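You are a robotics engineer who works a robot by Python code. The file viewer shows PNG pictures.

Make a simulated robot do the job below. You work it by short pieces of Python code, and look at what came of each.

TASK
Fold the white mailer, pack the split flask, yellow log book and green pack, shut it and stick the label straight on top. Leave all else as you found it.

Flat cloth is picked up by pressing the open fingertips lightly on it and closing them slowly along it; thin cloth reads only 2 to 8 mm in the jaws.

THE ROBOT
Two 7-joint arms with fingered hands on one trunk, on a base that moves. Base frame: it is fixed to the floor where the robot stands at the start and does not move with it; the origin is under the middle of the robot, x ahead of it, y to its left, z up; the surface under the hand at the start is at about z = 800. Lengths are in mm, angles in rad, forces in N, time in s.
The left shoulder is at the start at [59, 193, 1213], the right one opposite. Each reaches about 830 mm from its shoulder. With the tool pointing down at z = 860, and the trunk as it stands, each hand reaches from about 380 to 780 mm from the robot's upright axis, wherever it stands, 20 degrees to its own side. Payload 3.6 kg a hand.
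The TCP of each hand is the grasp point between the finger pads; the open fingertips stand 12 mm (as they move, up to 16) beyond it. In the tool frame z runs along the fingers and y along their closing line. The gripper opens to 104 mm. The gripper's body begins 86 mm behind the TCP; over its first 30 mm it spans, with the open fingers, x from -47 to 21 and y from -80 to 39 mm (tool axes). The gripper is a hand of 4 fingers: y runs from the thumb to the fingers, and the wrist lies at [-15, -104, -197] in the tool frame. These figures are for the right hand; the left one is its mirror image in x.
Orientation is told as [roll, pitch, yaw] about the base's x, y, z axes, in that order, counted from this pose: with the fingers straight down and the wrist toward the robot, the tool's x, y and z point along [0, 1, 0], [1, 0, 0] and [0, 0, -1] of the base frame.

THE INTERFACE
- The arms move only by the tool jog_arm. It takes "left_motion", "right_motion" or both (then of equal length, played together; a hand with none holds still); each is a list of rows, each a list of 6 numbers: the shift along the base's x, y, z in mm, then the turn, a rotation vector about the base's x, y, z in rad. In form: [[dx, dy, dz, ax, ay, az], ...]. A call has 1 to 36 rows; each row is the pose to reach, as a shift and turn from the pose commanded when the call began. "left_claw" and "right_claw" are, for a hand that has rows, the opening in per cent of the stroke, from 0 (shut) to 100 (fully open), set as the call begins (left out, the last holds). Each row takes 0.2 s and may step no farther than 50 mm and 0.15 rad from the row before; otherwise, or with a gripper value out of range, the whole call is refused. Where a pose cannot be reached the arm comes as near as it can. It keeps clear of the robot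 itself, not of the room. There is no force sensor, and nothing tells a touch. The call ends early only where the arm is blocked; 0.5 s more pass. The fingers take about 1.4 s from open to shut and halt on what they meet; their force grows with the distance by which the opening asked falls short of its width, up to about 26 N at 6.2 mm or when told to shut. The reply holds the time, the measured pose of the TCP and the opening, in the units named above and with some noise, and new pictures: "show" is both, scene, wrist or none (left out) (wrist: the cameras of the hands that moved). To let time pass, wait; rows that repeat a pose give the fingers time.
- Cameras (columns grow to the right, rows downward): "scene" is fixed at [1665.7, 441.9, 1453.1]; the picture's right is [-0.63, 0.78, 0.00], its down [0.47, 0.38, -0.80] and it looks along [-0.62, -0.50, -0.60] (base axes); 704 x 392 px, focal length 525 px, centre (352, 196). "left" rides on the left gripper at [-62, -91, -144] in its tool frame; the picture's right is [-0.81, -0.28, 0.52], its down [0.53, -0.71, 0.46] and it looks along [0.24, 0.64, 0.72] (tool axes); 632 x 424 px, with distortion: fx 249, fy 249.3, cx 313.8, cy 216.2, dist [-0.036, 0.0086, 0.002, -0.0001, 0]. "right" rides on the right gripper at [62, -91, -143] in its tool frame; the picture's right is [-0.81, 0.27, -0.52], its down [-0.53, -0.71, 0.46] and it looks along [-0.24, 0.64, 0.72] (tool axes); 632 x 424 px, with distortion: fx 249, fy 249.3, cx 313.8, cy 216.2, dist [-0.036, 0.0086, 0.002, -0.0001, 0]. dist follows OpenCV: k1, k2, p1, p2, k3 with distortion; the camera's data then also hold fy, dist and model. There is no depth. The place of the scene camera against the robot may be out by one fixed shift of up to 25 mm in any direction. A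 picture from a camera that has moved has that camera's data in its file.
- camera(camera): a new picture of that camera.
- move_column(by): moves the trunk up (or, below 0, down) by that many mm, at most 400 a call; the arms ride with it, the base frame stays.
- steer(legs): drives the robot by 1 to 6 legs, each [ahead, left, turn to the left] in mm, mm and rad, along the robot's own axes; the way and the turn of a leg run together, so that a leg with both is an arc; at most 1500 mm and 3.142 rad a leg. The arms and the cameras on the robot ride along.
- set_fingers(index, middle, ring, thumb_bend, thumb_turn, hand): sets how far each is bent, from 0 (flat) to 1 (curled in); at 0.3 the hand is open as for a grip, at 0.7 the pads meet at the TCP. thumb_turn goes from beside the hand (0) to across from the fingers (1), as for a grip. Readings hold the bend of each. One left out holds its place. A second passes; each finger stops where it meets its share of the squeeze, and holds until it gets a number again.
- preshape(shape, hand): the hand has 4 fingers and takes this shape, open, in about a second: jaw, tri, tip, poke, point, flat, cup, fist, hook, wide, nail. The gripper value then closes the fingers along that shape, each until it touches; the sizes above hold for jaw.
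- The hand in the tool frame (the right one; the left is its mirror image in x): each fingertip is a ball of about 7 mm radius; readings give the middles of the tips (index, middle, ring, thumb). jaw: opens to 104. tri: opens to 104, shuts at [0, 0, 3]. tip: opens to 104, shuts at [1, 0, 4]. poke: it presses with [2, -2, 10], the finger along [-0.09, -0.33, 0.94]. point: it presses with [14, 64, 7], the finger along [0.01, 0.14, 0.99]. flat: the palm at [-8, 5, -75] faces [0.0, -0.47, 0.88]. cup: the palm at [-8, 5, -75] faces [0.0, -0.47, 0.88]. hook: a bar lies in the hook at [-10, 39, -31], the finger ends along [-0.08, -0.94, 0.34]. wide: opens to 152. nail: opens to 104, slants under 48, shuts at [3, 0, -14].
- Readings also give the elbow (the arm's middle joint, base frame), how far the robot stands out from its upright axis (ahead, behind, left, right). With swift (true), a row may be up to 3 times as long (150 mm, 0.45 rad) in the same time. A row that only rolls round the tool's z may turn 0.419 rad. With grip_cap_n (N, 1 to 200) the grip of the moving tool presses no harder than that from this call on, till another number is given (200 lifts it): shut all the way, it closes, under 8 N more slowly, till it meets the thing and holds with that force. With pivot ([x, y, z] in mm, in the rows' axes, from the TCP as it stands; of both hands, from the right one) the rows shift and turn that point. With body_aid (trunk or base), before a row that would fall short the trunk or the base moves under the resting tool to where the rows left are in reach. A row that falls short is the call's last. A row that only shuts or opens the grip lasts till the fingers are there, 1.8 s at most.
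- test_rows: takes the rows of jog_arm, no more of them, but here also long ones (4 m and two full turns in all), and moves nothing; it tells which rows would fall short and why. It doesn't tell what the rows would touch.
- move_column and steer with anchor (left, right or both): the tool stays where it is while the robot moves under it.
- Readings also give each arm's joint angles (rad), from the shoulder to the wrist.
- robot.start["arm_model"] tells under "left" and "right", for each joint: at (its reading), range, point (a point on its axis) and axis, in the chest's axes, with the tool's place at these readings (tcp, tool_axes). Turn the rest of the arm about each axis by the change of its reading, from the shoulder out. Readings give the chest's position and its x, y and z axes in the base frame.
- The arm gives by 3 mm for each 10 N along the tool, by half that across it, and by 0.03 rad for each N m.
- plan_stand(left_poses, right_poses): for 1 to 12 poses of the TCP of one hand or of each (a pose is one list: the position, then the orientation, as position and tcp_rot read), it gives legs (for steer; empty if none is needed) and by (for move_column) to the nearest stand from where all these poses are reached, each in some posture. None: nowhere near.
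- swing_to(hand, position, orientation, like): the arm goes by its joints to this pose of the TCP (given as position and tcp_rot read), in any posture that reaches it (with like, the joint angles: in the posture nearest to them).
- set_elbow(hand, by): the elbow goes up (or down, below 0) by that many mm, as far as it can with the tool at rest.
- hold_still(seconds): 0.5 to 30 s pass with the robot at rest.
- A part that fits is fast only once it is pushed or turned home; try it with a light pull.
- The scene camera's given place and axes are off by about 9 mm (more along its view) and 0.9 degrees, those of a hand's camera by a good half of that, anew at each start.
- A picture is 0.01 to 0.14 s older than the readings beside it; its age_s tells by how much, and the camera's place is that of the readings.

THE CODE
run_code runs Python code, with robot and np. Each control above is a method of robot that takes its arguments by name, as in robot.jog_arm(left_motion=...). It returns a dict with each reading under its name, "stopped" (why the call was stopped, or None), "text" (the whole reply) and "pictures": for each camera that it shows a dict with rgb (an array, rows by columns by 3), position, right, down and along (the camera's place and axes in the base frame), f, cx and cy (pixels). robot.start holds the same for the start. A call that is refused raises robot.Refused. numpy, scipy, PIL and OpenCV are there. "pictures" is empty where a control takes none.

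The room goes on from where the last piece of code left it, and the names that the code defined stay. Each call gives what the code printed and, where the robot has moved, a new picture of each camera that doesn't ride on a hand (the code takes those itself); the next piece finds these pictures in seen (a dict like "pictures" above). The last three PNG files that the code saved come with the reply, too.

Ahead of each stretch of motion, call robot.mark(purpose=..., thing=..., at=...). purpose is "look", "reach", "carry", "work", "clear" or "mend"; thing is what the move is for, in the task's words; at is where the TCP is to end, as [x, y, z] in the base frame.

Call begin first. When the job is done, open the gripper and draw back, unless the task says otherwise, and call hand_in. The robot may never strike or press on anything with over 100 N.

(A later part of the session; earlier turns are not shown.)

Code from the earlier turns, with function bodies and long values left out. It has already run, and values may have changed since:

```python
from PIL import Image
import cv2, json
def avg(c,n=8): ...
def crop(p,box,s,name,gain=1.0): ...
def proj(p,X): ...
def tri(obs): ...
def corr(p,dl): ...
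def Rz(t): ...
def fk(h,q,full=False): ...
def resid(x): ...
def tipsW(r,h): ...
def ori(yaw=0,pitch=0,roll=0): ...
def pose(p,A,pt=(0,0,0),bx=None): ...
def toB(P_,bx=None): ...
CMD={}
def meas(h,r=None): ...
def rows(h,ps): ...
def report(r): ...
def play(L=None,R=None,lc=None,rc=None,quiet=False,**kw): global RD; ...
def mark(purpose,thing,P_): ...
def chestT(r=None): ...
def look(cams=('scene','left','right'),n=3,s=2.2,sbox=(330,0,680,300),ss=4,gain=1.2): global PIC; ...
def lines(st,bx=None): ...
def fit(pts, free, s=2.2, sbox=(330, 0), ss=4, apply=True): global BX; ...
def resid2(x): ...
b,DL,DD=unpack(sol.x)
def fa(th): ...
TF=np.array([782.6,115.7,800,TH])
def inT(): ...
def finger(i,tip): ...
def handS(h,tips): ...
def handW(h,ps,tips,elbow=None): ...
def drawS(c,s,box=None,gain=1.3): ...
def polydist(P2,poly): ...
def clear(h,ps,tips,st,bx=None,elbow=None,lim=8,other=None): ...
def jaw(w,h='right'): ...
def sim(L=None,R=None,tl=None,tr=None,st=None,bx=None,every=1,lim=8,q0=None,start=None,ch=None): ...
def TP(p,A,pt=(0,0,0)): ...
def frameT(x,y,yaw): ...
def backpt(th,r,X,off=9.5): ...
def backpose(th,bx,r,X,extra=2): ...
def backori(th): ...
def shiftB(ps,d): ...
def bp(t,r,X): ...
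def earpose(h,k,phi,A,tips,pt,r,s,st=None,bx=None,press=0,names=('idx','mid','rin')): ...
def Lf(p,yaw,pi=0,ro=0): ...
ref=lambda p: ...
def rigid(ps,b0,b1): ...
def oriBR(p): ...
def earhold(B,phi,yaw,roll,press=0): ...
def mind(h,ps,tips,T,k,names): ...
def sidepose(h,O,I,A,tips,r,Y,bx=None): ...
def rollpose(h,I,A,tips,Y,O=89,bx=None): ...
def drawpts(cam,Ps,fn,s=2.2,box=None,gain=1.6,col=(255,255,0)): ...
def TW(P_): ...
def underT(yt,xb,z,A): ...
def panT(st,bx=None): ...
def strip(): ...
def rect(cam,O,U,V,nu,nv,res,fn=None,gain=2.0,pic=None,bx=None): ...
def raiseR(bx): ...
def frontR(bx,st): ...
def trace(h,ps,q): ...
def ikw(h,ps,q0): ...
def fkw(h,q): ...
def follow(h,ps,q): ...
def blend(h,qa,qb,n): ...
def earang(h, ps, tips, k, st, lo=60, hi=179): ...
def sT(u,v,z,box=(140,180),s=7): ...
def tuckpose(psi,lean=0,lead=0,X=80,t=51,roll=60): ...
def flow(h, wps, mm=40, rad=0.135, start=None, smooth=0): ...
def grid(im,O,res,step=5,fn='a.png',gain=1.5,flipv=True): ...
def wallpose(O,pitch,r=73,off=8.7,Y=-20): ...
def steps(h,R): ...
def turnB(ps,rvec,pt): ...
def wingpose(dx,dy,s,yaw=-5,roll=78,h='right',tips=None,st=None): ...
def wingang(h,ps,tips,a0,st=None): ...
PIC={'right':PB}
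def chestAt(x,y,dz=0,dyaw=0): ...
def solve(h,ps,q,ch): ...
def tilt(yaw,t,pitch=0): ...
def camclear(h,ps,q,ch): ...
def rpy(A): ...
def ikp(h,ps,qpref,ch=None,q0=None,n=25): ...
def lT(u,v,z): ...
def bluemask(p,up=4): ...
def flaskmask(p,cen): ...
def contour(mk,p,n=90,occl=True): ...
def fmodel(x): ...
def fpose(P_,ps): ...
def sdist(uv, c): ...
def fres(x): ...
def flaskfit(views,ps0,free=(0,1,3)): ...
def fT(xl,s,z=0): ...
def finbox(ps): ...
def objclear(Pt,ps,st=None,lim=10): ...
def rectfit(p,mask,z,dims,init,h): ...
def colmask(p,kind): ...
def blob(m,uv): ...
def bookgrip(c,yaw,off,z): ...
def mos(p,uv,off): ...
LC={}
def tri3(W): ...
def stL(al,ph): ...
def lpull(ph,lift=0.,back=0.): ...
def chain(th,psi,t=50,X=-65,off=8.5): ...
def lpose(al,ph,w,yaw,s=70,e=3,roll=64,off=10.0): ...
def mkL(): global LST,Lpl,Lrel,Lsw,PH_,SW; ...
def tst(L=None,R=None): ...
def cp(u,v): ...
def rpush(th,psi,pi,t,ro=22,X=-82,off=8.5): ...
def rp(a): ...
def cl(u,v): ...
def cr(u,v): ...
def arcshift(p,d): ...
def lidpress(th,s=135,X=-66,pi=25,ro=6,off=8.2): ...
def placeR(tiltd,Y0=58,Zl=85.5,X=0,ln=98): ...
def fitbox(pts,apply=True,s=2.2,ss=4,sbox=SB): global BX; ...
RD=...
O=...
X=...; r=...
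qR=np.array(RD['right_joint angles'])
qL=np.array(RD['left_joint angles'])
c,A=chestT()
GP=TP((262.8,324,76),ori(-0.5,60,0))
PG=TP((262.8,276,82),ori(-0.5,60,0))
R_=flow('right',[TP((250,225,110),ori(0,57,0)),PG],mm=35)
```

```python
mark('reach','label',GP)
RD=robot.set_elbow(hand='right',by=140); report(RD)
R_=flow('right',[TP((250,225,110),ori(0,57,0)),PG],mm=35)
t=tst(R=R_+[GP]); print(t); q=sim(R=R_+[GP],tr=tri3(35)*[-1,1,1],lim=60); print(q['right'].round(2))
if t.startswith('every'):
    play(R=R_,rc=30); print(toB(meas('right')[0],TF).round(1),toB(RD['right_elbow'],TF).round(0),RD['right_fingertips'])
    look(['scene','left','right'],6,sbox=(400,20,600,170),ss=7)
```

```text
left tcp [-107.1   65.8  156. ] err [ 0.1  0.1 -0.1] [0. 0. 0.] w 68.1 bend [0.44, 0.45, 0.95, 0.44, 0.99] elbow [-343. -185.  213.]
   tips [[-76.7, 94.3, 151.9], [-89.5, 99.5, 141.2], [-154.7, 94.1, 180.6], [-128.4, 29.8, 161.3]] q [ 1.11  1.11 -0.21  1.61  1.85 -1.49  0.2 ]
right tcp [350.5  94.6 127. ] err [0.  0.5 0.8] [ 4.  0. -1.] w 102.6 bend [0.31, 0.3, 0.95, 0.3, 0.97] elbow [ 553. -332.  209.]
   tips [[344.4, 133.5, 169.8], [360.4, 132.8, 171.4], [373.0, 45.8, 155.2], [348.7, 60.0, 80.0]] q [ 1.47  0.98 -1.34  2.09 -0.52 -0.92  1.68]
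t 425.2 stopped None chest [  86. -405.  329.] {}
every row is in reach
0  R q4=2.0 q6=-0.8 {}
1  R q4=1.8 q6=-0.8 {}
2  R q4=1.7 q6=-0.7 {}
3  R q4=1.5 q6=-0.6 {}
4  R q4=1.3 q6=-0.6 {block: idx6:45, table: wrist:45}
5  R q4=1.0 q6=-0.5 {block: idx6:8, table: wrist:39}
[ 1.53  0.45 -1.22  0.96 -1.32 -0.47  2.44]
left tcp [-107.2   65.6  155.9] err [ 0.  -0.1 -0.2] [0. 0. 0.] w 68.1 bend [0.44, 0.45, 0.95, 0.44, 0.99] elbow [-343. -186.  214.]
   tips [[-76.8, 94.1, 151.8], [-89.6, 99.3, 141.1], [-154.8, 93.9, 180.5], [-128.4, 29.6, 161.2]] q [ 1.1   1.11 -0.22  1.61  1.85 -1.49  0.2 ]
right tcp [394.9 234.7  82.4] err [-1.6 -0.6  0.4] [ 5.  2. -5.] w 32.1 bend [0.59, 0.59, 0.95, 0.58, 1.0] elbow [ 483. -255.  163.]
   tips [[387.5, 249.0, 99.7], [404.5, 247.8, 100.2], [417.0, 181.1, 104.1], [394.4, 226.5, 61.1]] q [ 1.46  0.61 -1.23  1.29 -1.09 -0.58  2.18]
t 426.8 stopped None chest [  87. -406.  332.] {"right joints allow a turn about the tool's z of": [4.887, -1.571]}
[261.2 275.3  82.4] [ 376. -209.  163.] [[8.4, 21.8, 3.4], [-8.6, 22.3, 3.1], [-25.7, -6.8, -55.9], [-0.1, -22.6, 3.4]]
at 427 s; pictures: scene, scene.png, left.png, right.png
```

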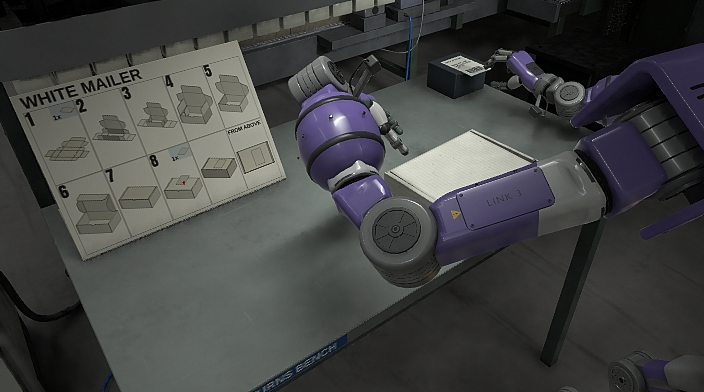

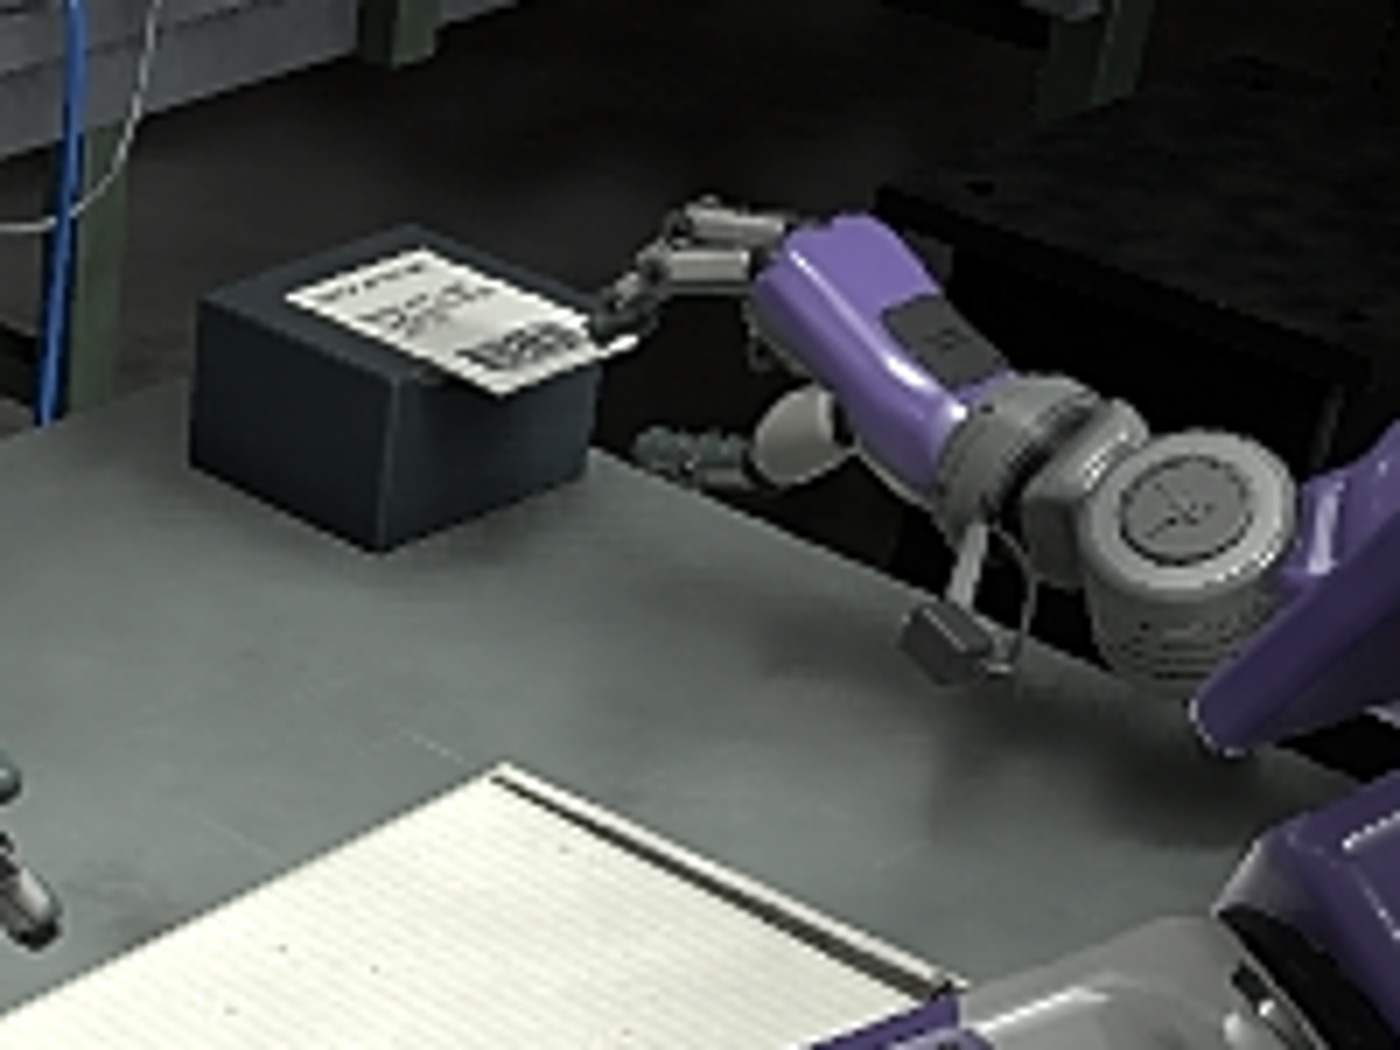

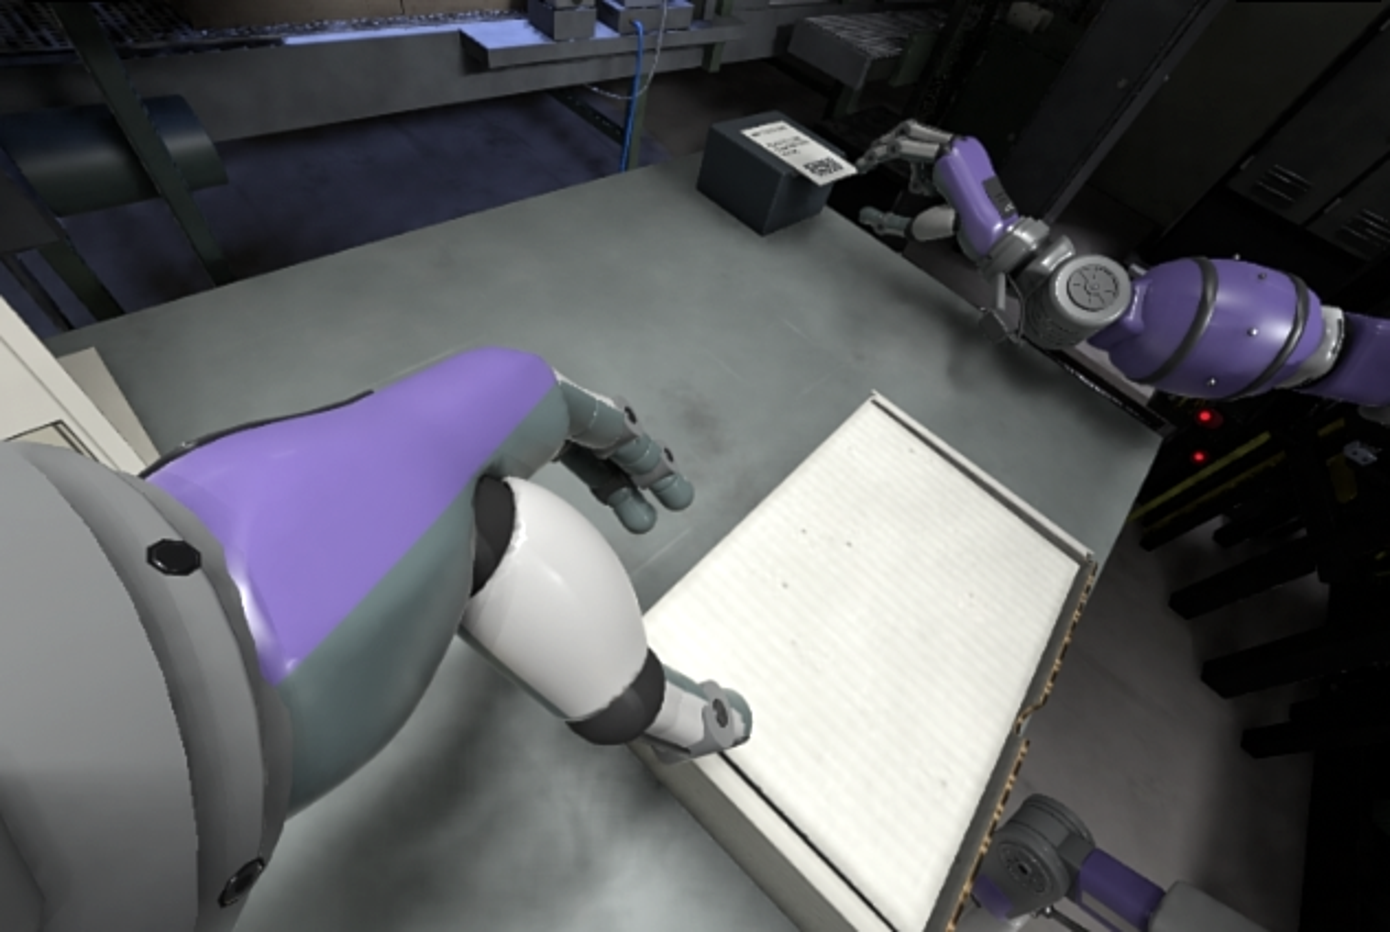

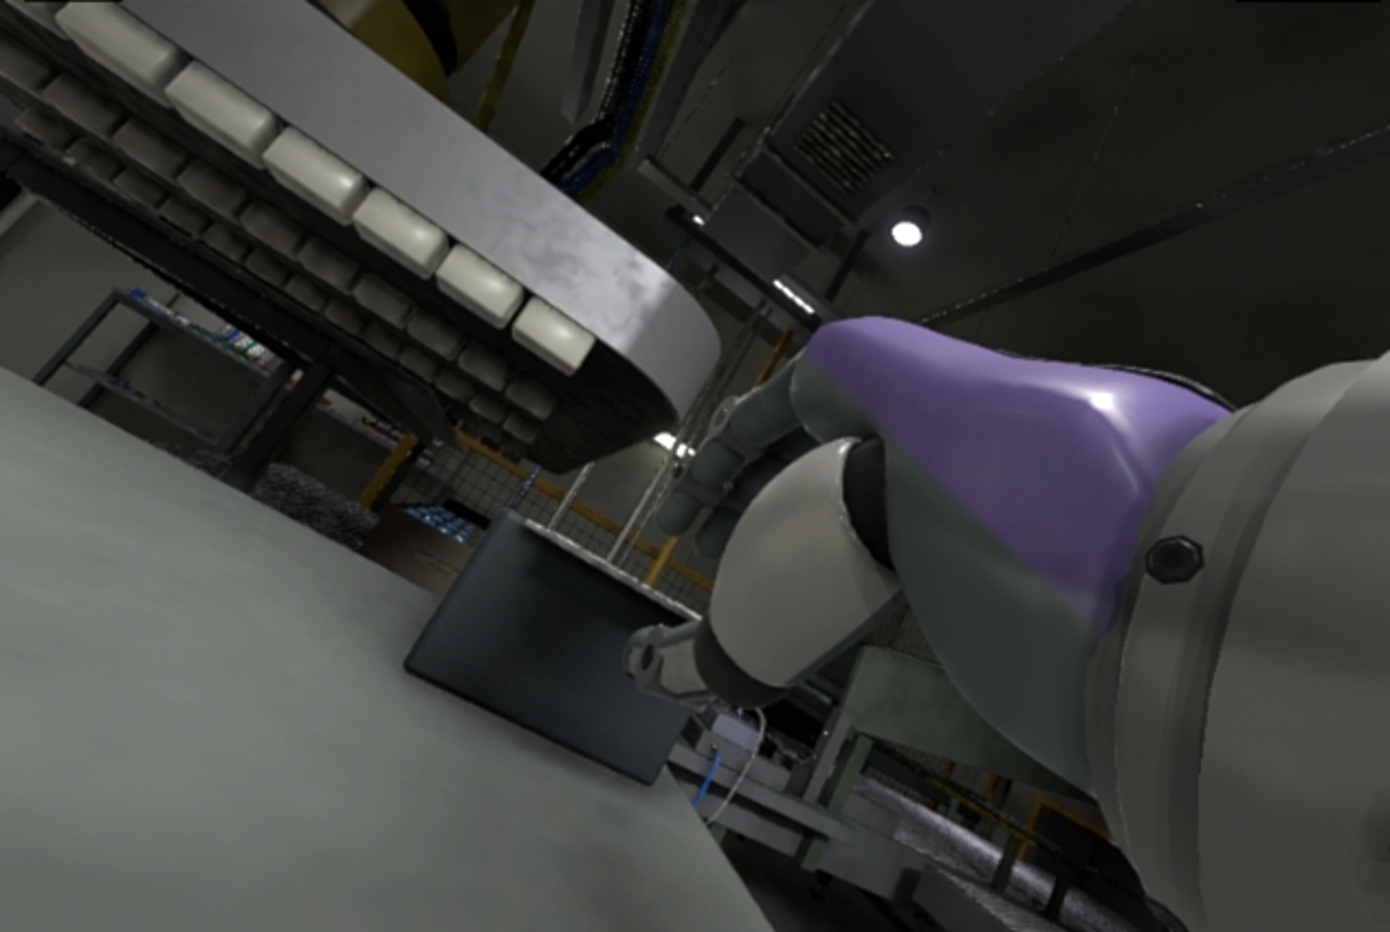

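```python
LC={'FL':np.array([224.5,310.9,73.8]),'FR':np.array([301,309.6,74.2]),'BL':np.array([225.4,426.5,74.]),'BR':np.array([301.5,425.5,74.])}
def labov(cam,box,s,corners,gain=1.4,tips=True,fn=None,extra=None):
    p=corr(PIC[cam],DL[cam]); a=(PIC[cam]['rgb']*float(gain)).clip(0,255).astype(np.uint8)
    im=Image.fromarray(a).crop(box); im=np.array(im.resize((int(im.width*s),int(im.height*s)),Image.BICUBIC))
    for C,col in ((corners,(255,0,0)),(extra,(0,255,0))):
        if C is None: continue
        C=np.array(C)
        for i in range(len(C)):
            uv=(proj(p,C[i]+(C[(i+1)%len(C)]-C[i])*np.linspace(0,1,12)[:,None])-box[:2])*s
            cv2.polylines(im,[uv.round().astype(np.int32)],False,col,1)
    if tips:
        for h in ('left','right'):
            for t in tipsW(RD,h):
                d=(t-p['position'])@np.array(p['along'])
                if d>20:
                    uv=(proj(p,t)-box[:2])*s; cv2.circle(im,tuple(int(v) for v in uv),int(7*p['f']/np.linalg.norm(t-p['position'])*s),(0,200,255),1)
    Image.fromarray(im).save(fn or cam+'.png')
labov('right',(200,190,360,330),8,[TW(LC[k]) for k in ('FL','FR','BR','BL')],1.8)
```

```text
at 427 s; pictures: right.png
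```

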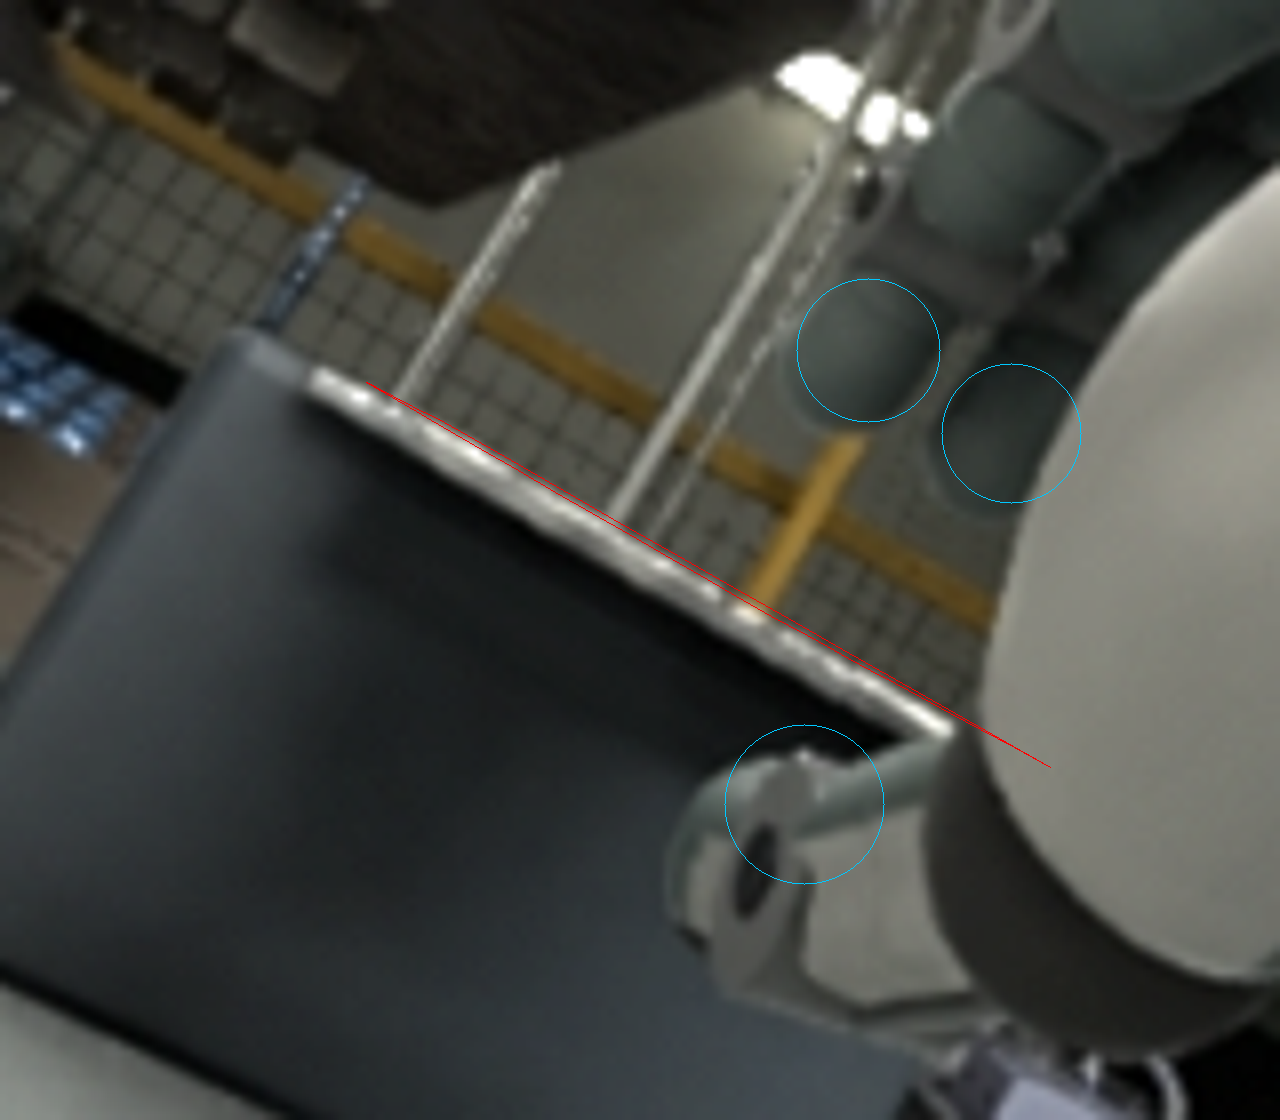

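```python
GP=TP((263.8,325.5,75.0),ori(-0.5,62,0))
R_=[TP((263.5,298,77.5),ori(-0.5,61,0)),TP((263.8,316,75.5),ori(-0.5,62,0)),GP]
t=tst(R=R_); print(t)
mark('reach','label',GP)
if t.startswith('every') and play(R=R_,quiet=True):
    print(toB(meas('right')[0],TF).round(1),toB(tipsW(RD,'right'),TF).round(1).tolist())
    play(R=[CMD['right']],rc=0,grip_cap_n=6); print(toB(tipsW(RD,'right'),TF).round(1).tolist(),RD['right_fingertips'])
    look(['scene','left','right'],6,sbox=(400,20,600,170),ss=7)
    crop(PIC['left'],(300,20,460,130),8,'left.png',1.3)
    labov('right',(200,190,380,340),7,[TW(LC[k]) for k in ('FL','FR','BR','BL')],1.8)
```

```text
every row is in reach
[260.2 324.6  76.8] [[252.5, 338.7, 95.0], [269.5, 338.2, 94.1], [285.4, 271.7, 97.0], [260.3, 315.9, 53.6]]
left tcp [-107.2   65.8  155.6] err [-0.   0.1 -0.5] [0. 0. 0.] w 68.1 bend [0.44, 0.45, 0.95, 0.44, 0.99] elbow [-343. -186.  214.]
   tips [[-76.8, 94.3, 151.5], [-89.6, 99.5, 140.8], [-154.8, 94.1, 180.2], [-128.5, 29.8, 160.9]] q [ 1.1   1.11 -0.22  1.61  1.85 -1.48  0.2 ]
right tcp [397.4 283.5  75.1] err [-2.8 -1.2  0.1] [ 3. -1. -2.] w 2.9 bend [0.68, 0.68, 0.95, 0.7, 1.0] elbow [ 438. -213.  167.]
   tips [[389.3, 291.8, 81.3], [406.1, 292.0, 82.6], [419.6, 229.3, 95.2], [396.9, 282.7, 68.1]] q [ 1.54  0.43 -1.27  0.92 -1.39 -0.54  2.53]
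t 429.7 stopped None chest [  87. -405.  332.] {"right joints allow a turn about the tool's z of": [3.142, -0.698]}
[[252.4, 332.0, 81.3], [269.3, 333.1, 82.6], [286.2, 271.3, 95.2], [260.6, 323.3, 68.1]] [[8.7, 9.1, 4.0], [-8.1, 10.8, 4.5], [-25.7, -6.8, -55.9], [0.5, -6.6, 2.5]]
at 430 s; pictures: scene, scene.png, left.png, right.png
```

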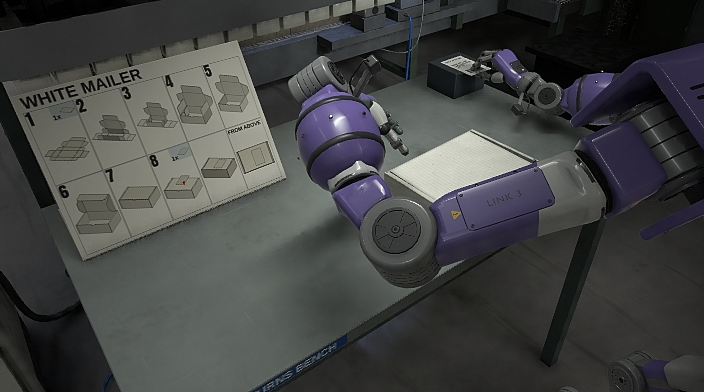

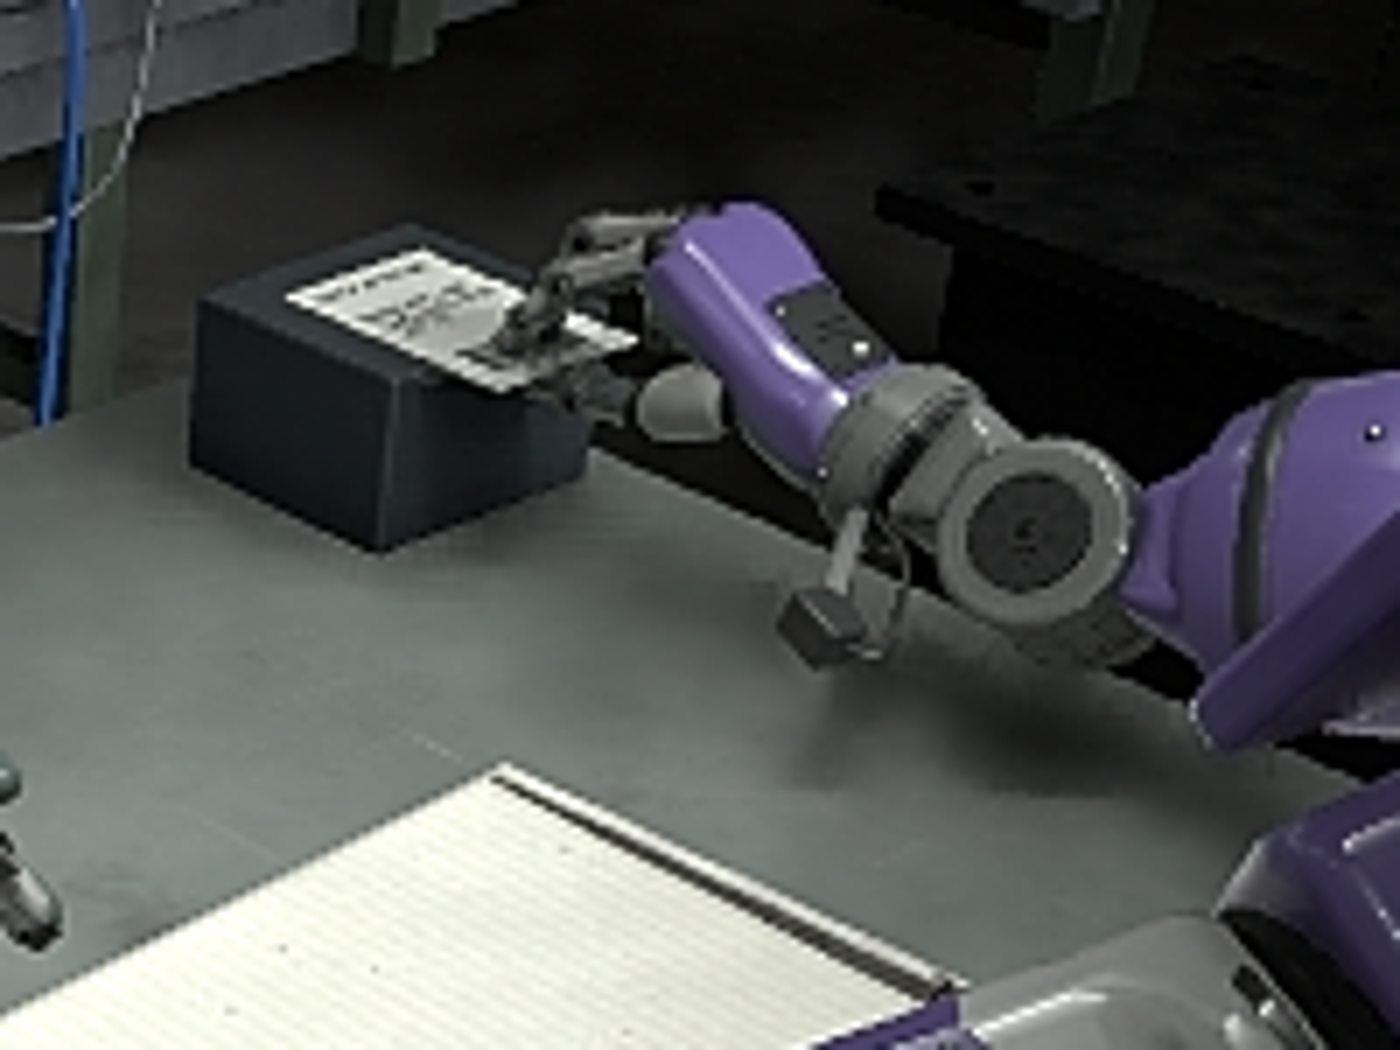

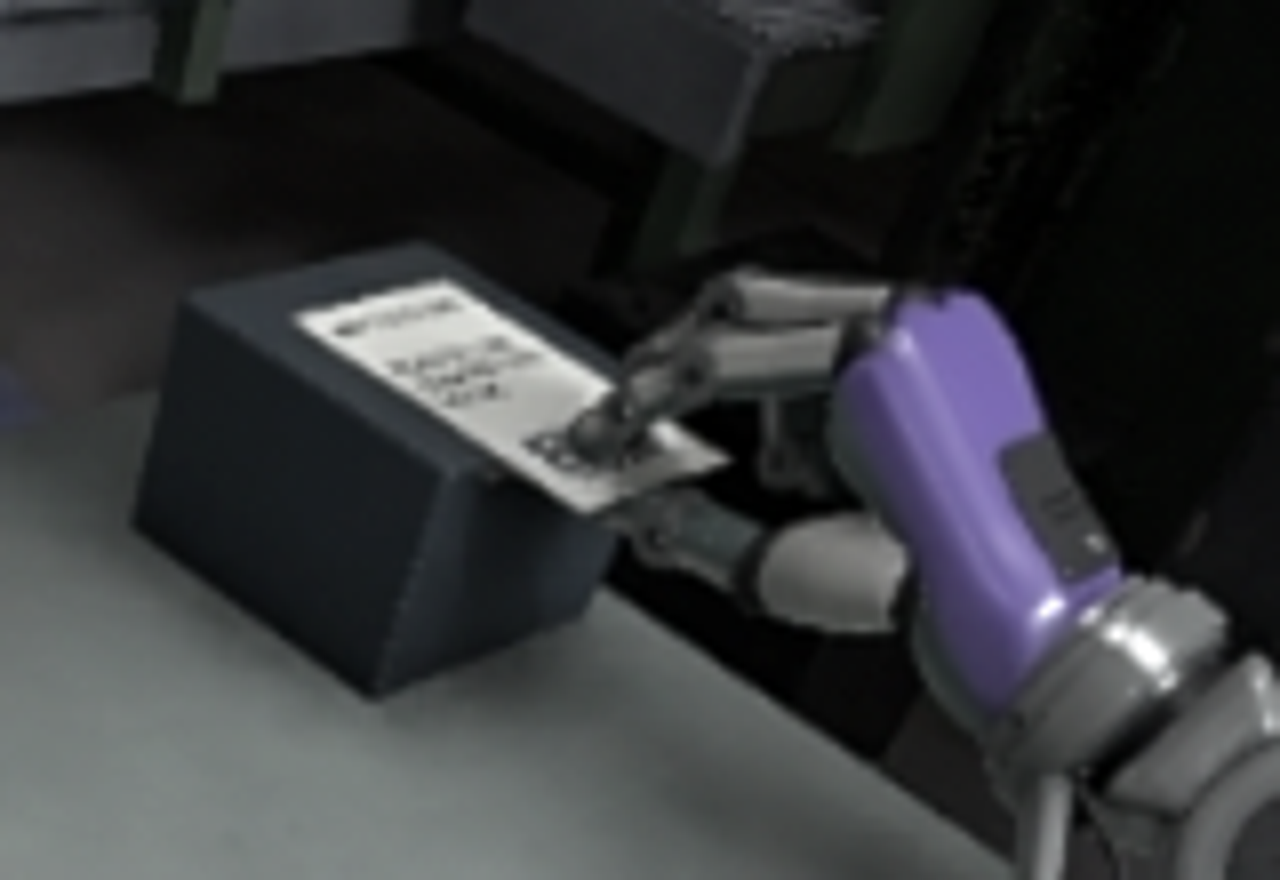

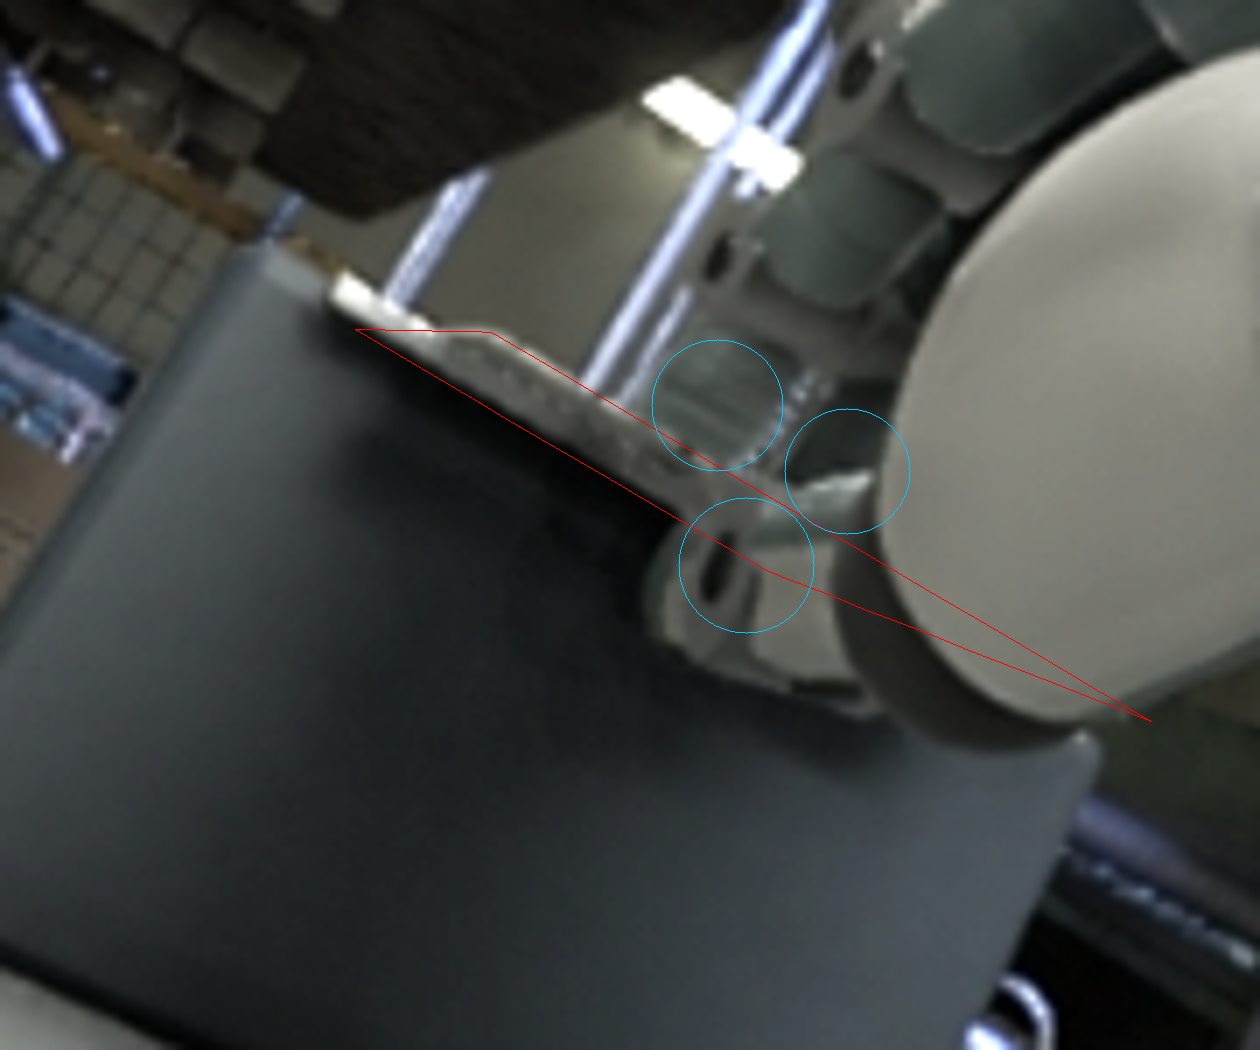

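```python
def shiftT(ps,d): return (ps[0]+Rz(TF[3])@np.array(d,float),ps[1])
R_=[shiftT(GP,d) for d in ((0,-1,4),(0,-3,9),(0,-5,15),(0,-8,22))]
print(tst(R=R_)); mark('carry','label',placeR(25,X=14))
play(R=R_); print(toB(tipsW(RD,'right'),TF).round(1).tolist(),RD['right_fingertips'])
look(['scene','left','right'],6,sbox=(400,20,600,170),ss=7)
crop(PIC['left'],(300,20,460,130),8,'left.png',1.3)
labov('right',(200,190,380,340),7,None,1.8)
```

```text
every row is in reach
left tcp [-107.1   65.9  155.6] err [ 0.1  0.2 -0.5] [-2. -2.  3.] w 68.1 bend [0.44, 0.45, 0.95, 0.44, 0.99] elbow [-343. -186.  214.]
   tips [[-76.8, 94.5, 151.5], [-89.6, 99.6, 140.8], [-154.9, 94.1, 180.0], [-128.3, 29.9, 160.9]] q [ 1.1   1.11 -0.22  1.61  1.85 -1.48  0.2 ]
right tcp [398.9 276.5  96.7] err [-0.9 -0.2 -0.3] [ 2. -1. -2.] w 1.1 bend [0.7, 0.7, 1.0, 0.71, 1.0] elbow [ 456. -224.  172.]
   tips [[390.6, 282.0, 100.9], [408.4, 283.0, 100.9], [419.6, 215.2, 122.8], [398.6, 276.1, 91.6]] q [ 1.53  0.49 -1.23  1.05 -1.25 -0.51  2.37]
t 430.9 stopped None chest [  87. -405.  332.] {"right joints allow a turn about the tool's z of": [3.491, -1.047]}
[[254.3, 322.3, 100.9], [272.1, 324.3, 100.9], [287.0, 257.2, 122.8], [262.6, 316.9, 91.6]] [[8.6, 6.0, 2.4], [-9.1, 7.0, 4.3], [-24.7, -4.9, -65.1], [0.3, -4.7, 2.0]]
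at 431 s; pictures: scene, scene.png, left.png, right.png
```

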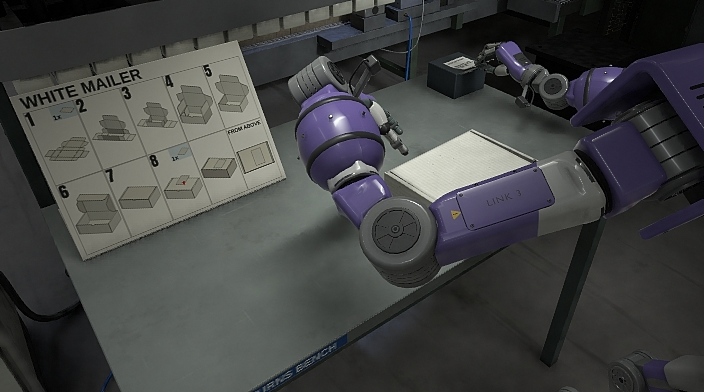

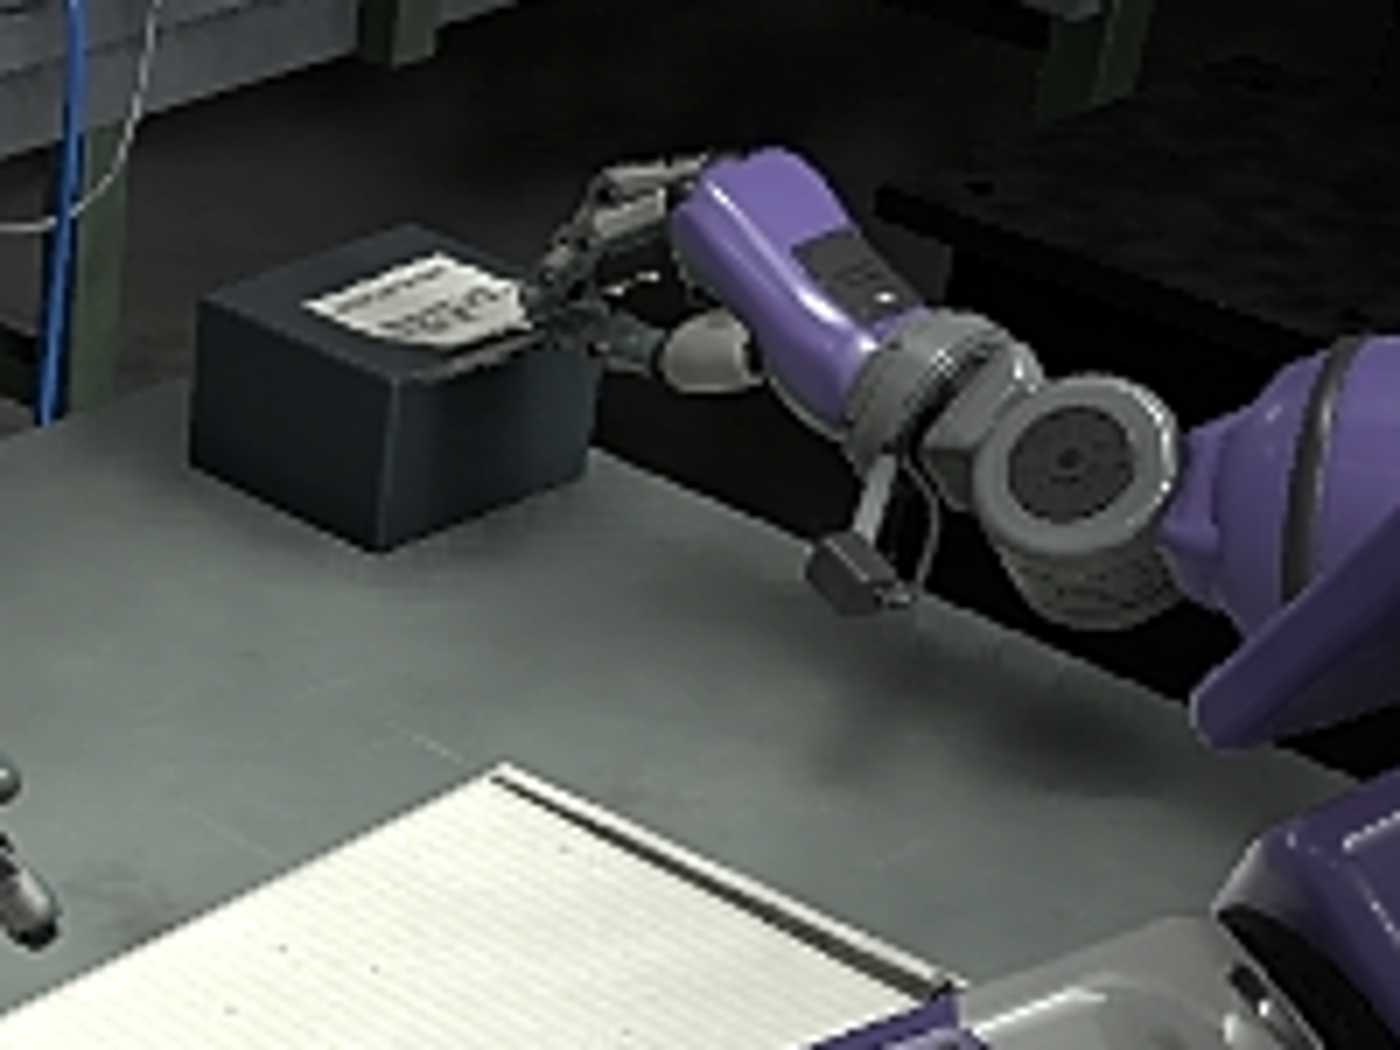

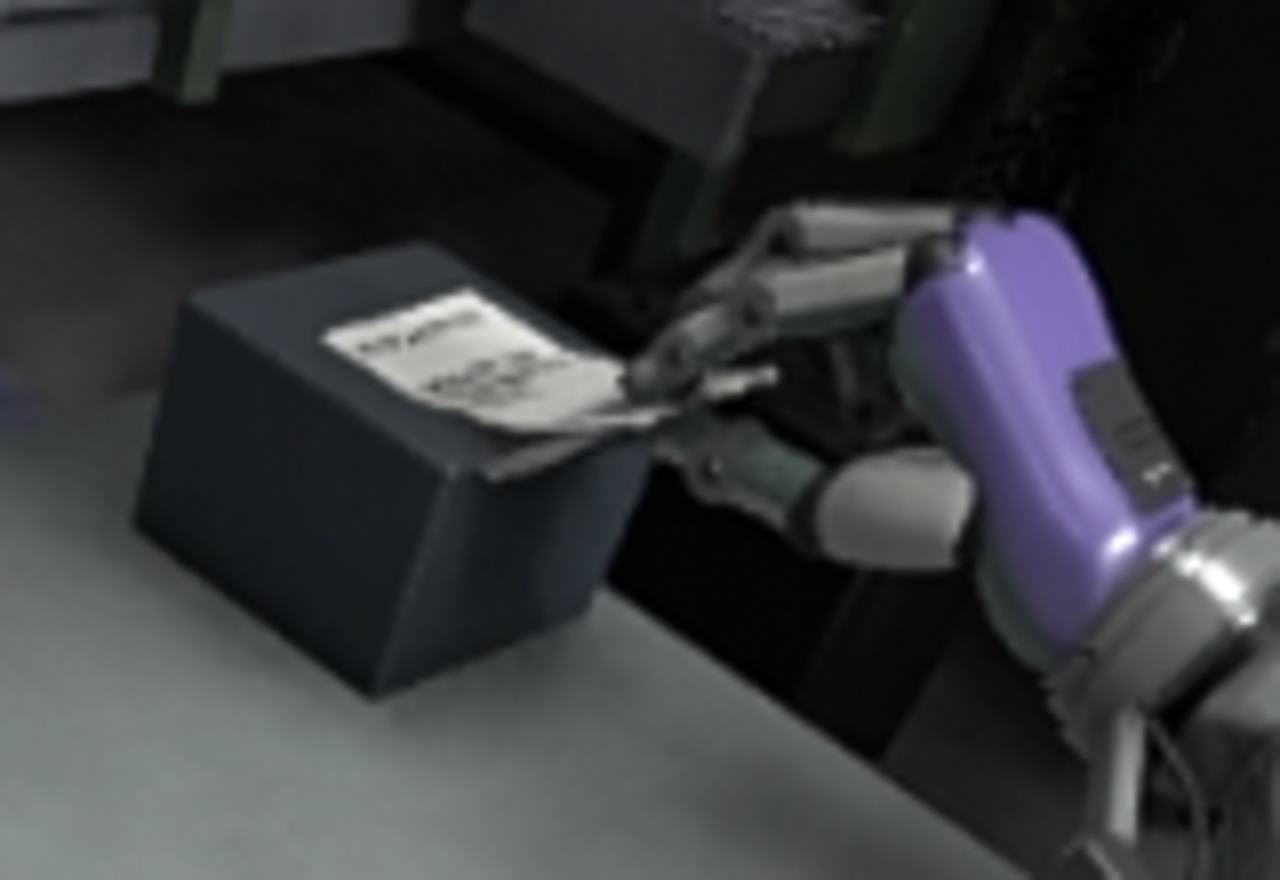

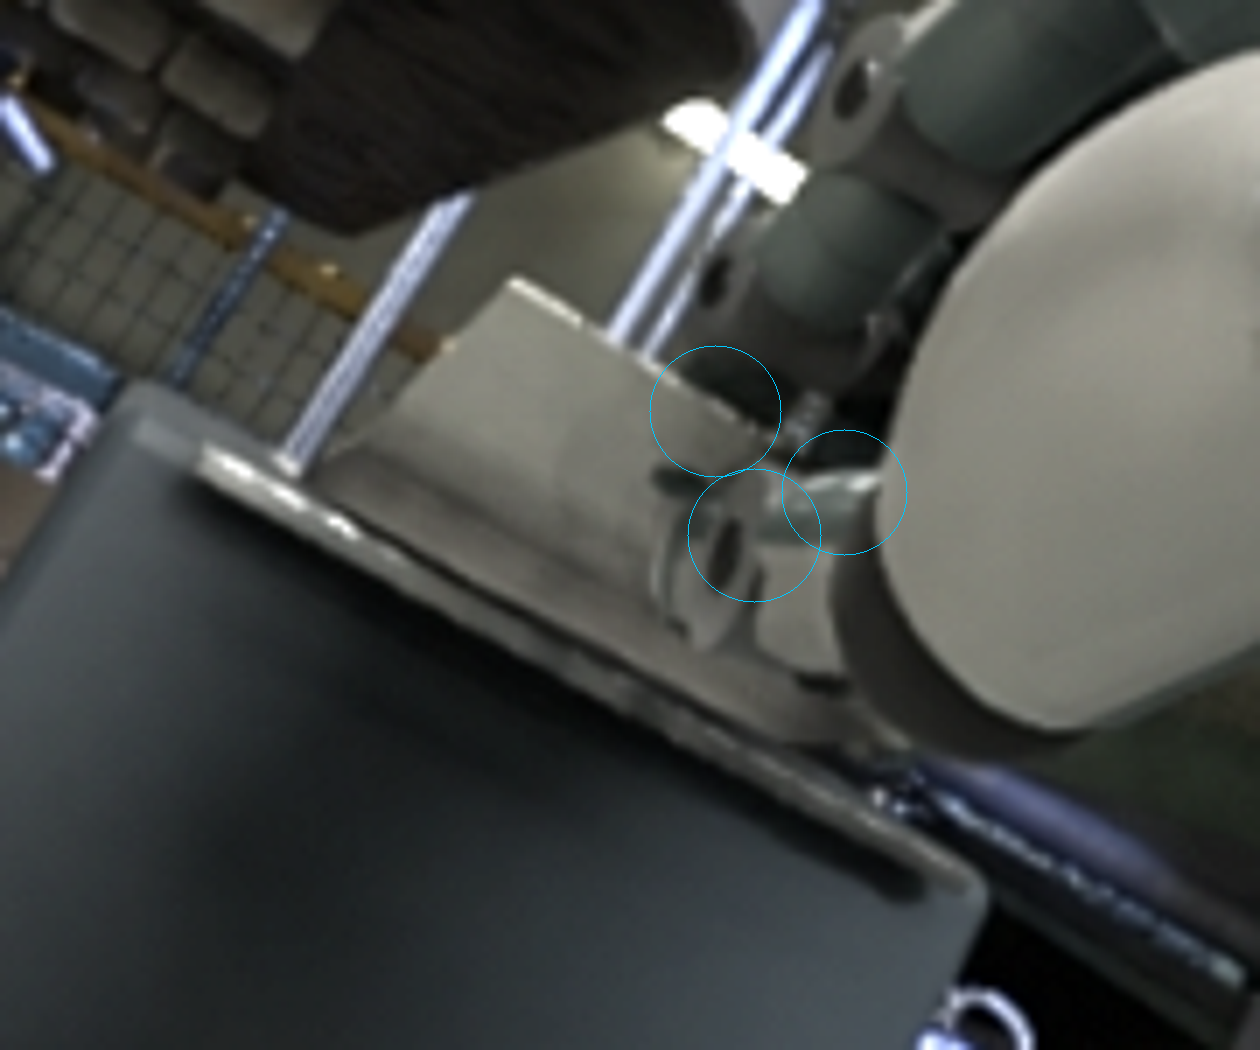

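```python
HV=pose((14,-25,195),ori(0,64,0))
R_=flow('right',[TP((263,300,135),ori(-0.5,62,0))+(14,),TP((245,262,172),ori(-0.5,62,0))+(24,),TP((130,160,200),ori(0.5,63,0)),TP((-20,50,205),ori(2,64,0)),TP((-85,5,198),ori(3,64,0))+(30,),HV+(14,)],mm=40)
print(len(R_),steps('right',R_),tst(R=R_))
q=sim(R=R_,lim=45,every=2); print(q['right'].round(2))
R2=flow('right',[pose((14,-35,125),ori(0,60,0))],start=HV); print(tst(R=R_+R2))
```

```text
19 [38.15  0.01] every row is in reach
0  R q4=1.1 q6=-0.5 {block: th6:27}
2  R q4=1.3 q6=-0.5 {}
4  R q4=1.5 q6=-0.6 {}
6  R q4=1.8 q6=-0.8 {}
8  R q4=2.0 q6=-1.0 {}
10  R q4=2.1 q6=-1.2 {}
12  R q4=2.2 q6=-1.4 {}
14  R q4=2.2 q6=-1.6 {}
16  R q4=2.2 q6=-1.7 {}
18  R q4=2.1 q6=-1.7 {}
[ 1.35  0.01 -1.61  2.15 -0.96 -1.71  1.17]
every row is in reach
at 431 s; pictures: scene
```

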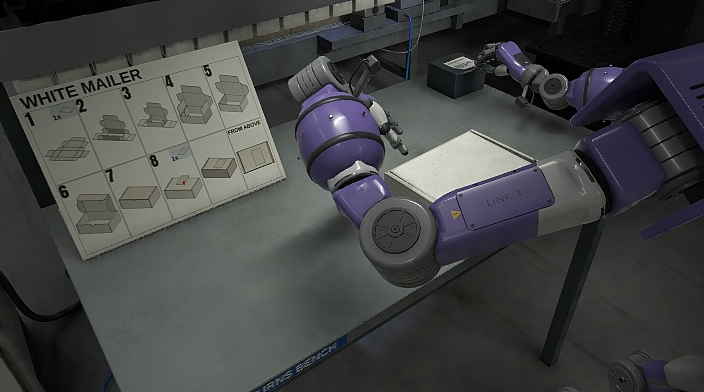

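```python
mark('carry','label',placeR(25,X=14))
play(R=R_[:6]); print(toB(meas('right')[0],TF).round(1),RD['right_fingertips'])
look(['scene','left','right'],6,sbox=(400,0,600,150),ss=7)
crop(PIC['left'],(300,0,480,130),7,'left.png',1.3)
labov('right',(150,170,400,380),5,None,1.8)
```

```text
left tcp [-106.4   66.3  155.3] err [ 0.8  0.7 -0.8] [-2. -2.  3.] w 68.1 bend [0.44, 0.45, 0.95, 0.44, 0.99] elbow [-343. -186.  214.]
   tips [[-76.1, 94.9, 151.2], [-88.8, 100.0, 140.5], [-154.2, 94.5, 179.7], [-127.6, 30.3, 160.6]] q [ 1.1   1.11 -0.22  1.61  1.85 -1.48  0.2 ]
right tcp [365.1 211.4 172.6] err [-0.5 -1.2 -2.3] [ 0. -0. -1.] w 0.3 bend [0.7, 0.7, 1.0, 0.7, 1.0] elbow [ 511. -260.  198.]
   tips [[358.0, 218.7, 176.2], [374.7, 217.9, 176.8], [386.2, 149.8, 200.5], [365.2, 211.7, 165.0]] q [ 1.57  0.72 -1.26  1.63 -0.7  -0.71  1.83]
t 432.7 stopped None chest [  87. -405.  332.] {"right joints allow a turn about the tool's z of": [3.491, -5.411]}
[232.8 250.4 172.6] [[7.6, 6.4, 4.3], [-9.1, 7.0, 4.3], [-25.0, -3.5, -66.2], [0.0, -6.6, 3.8]]
at 433 s; pictures: scene, scene.png, left.png, right.png
```

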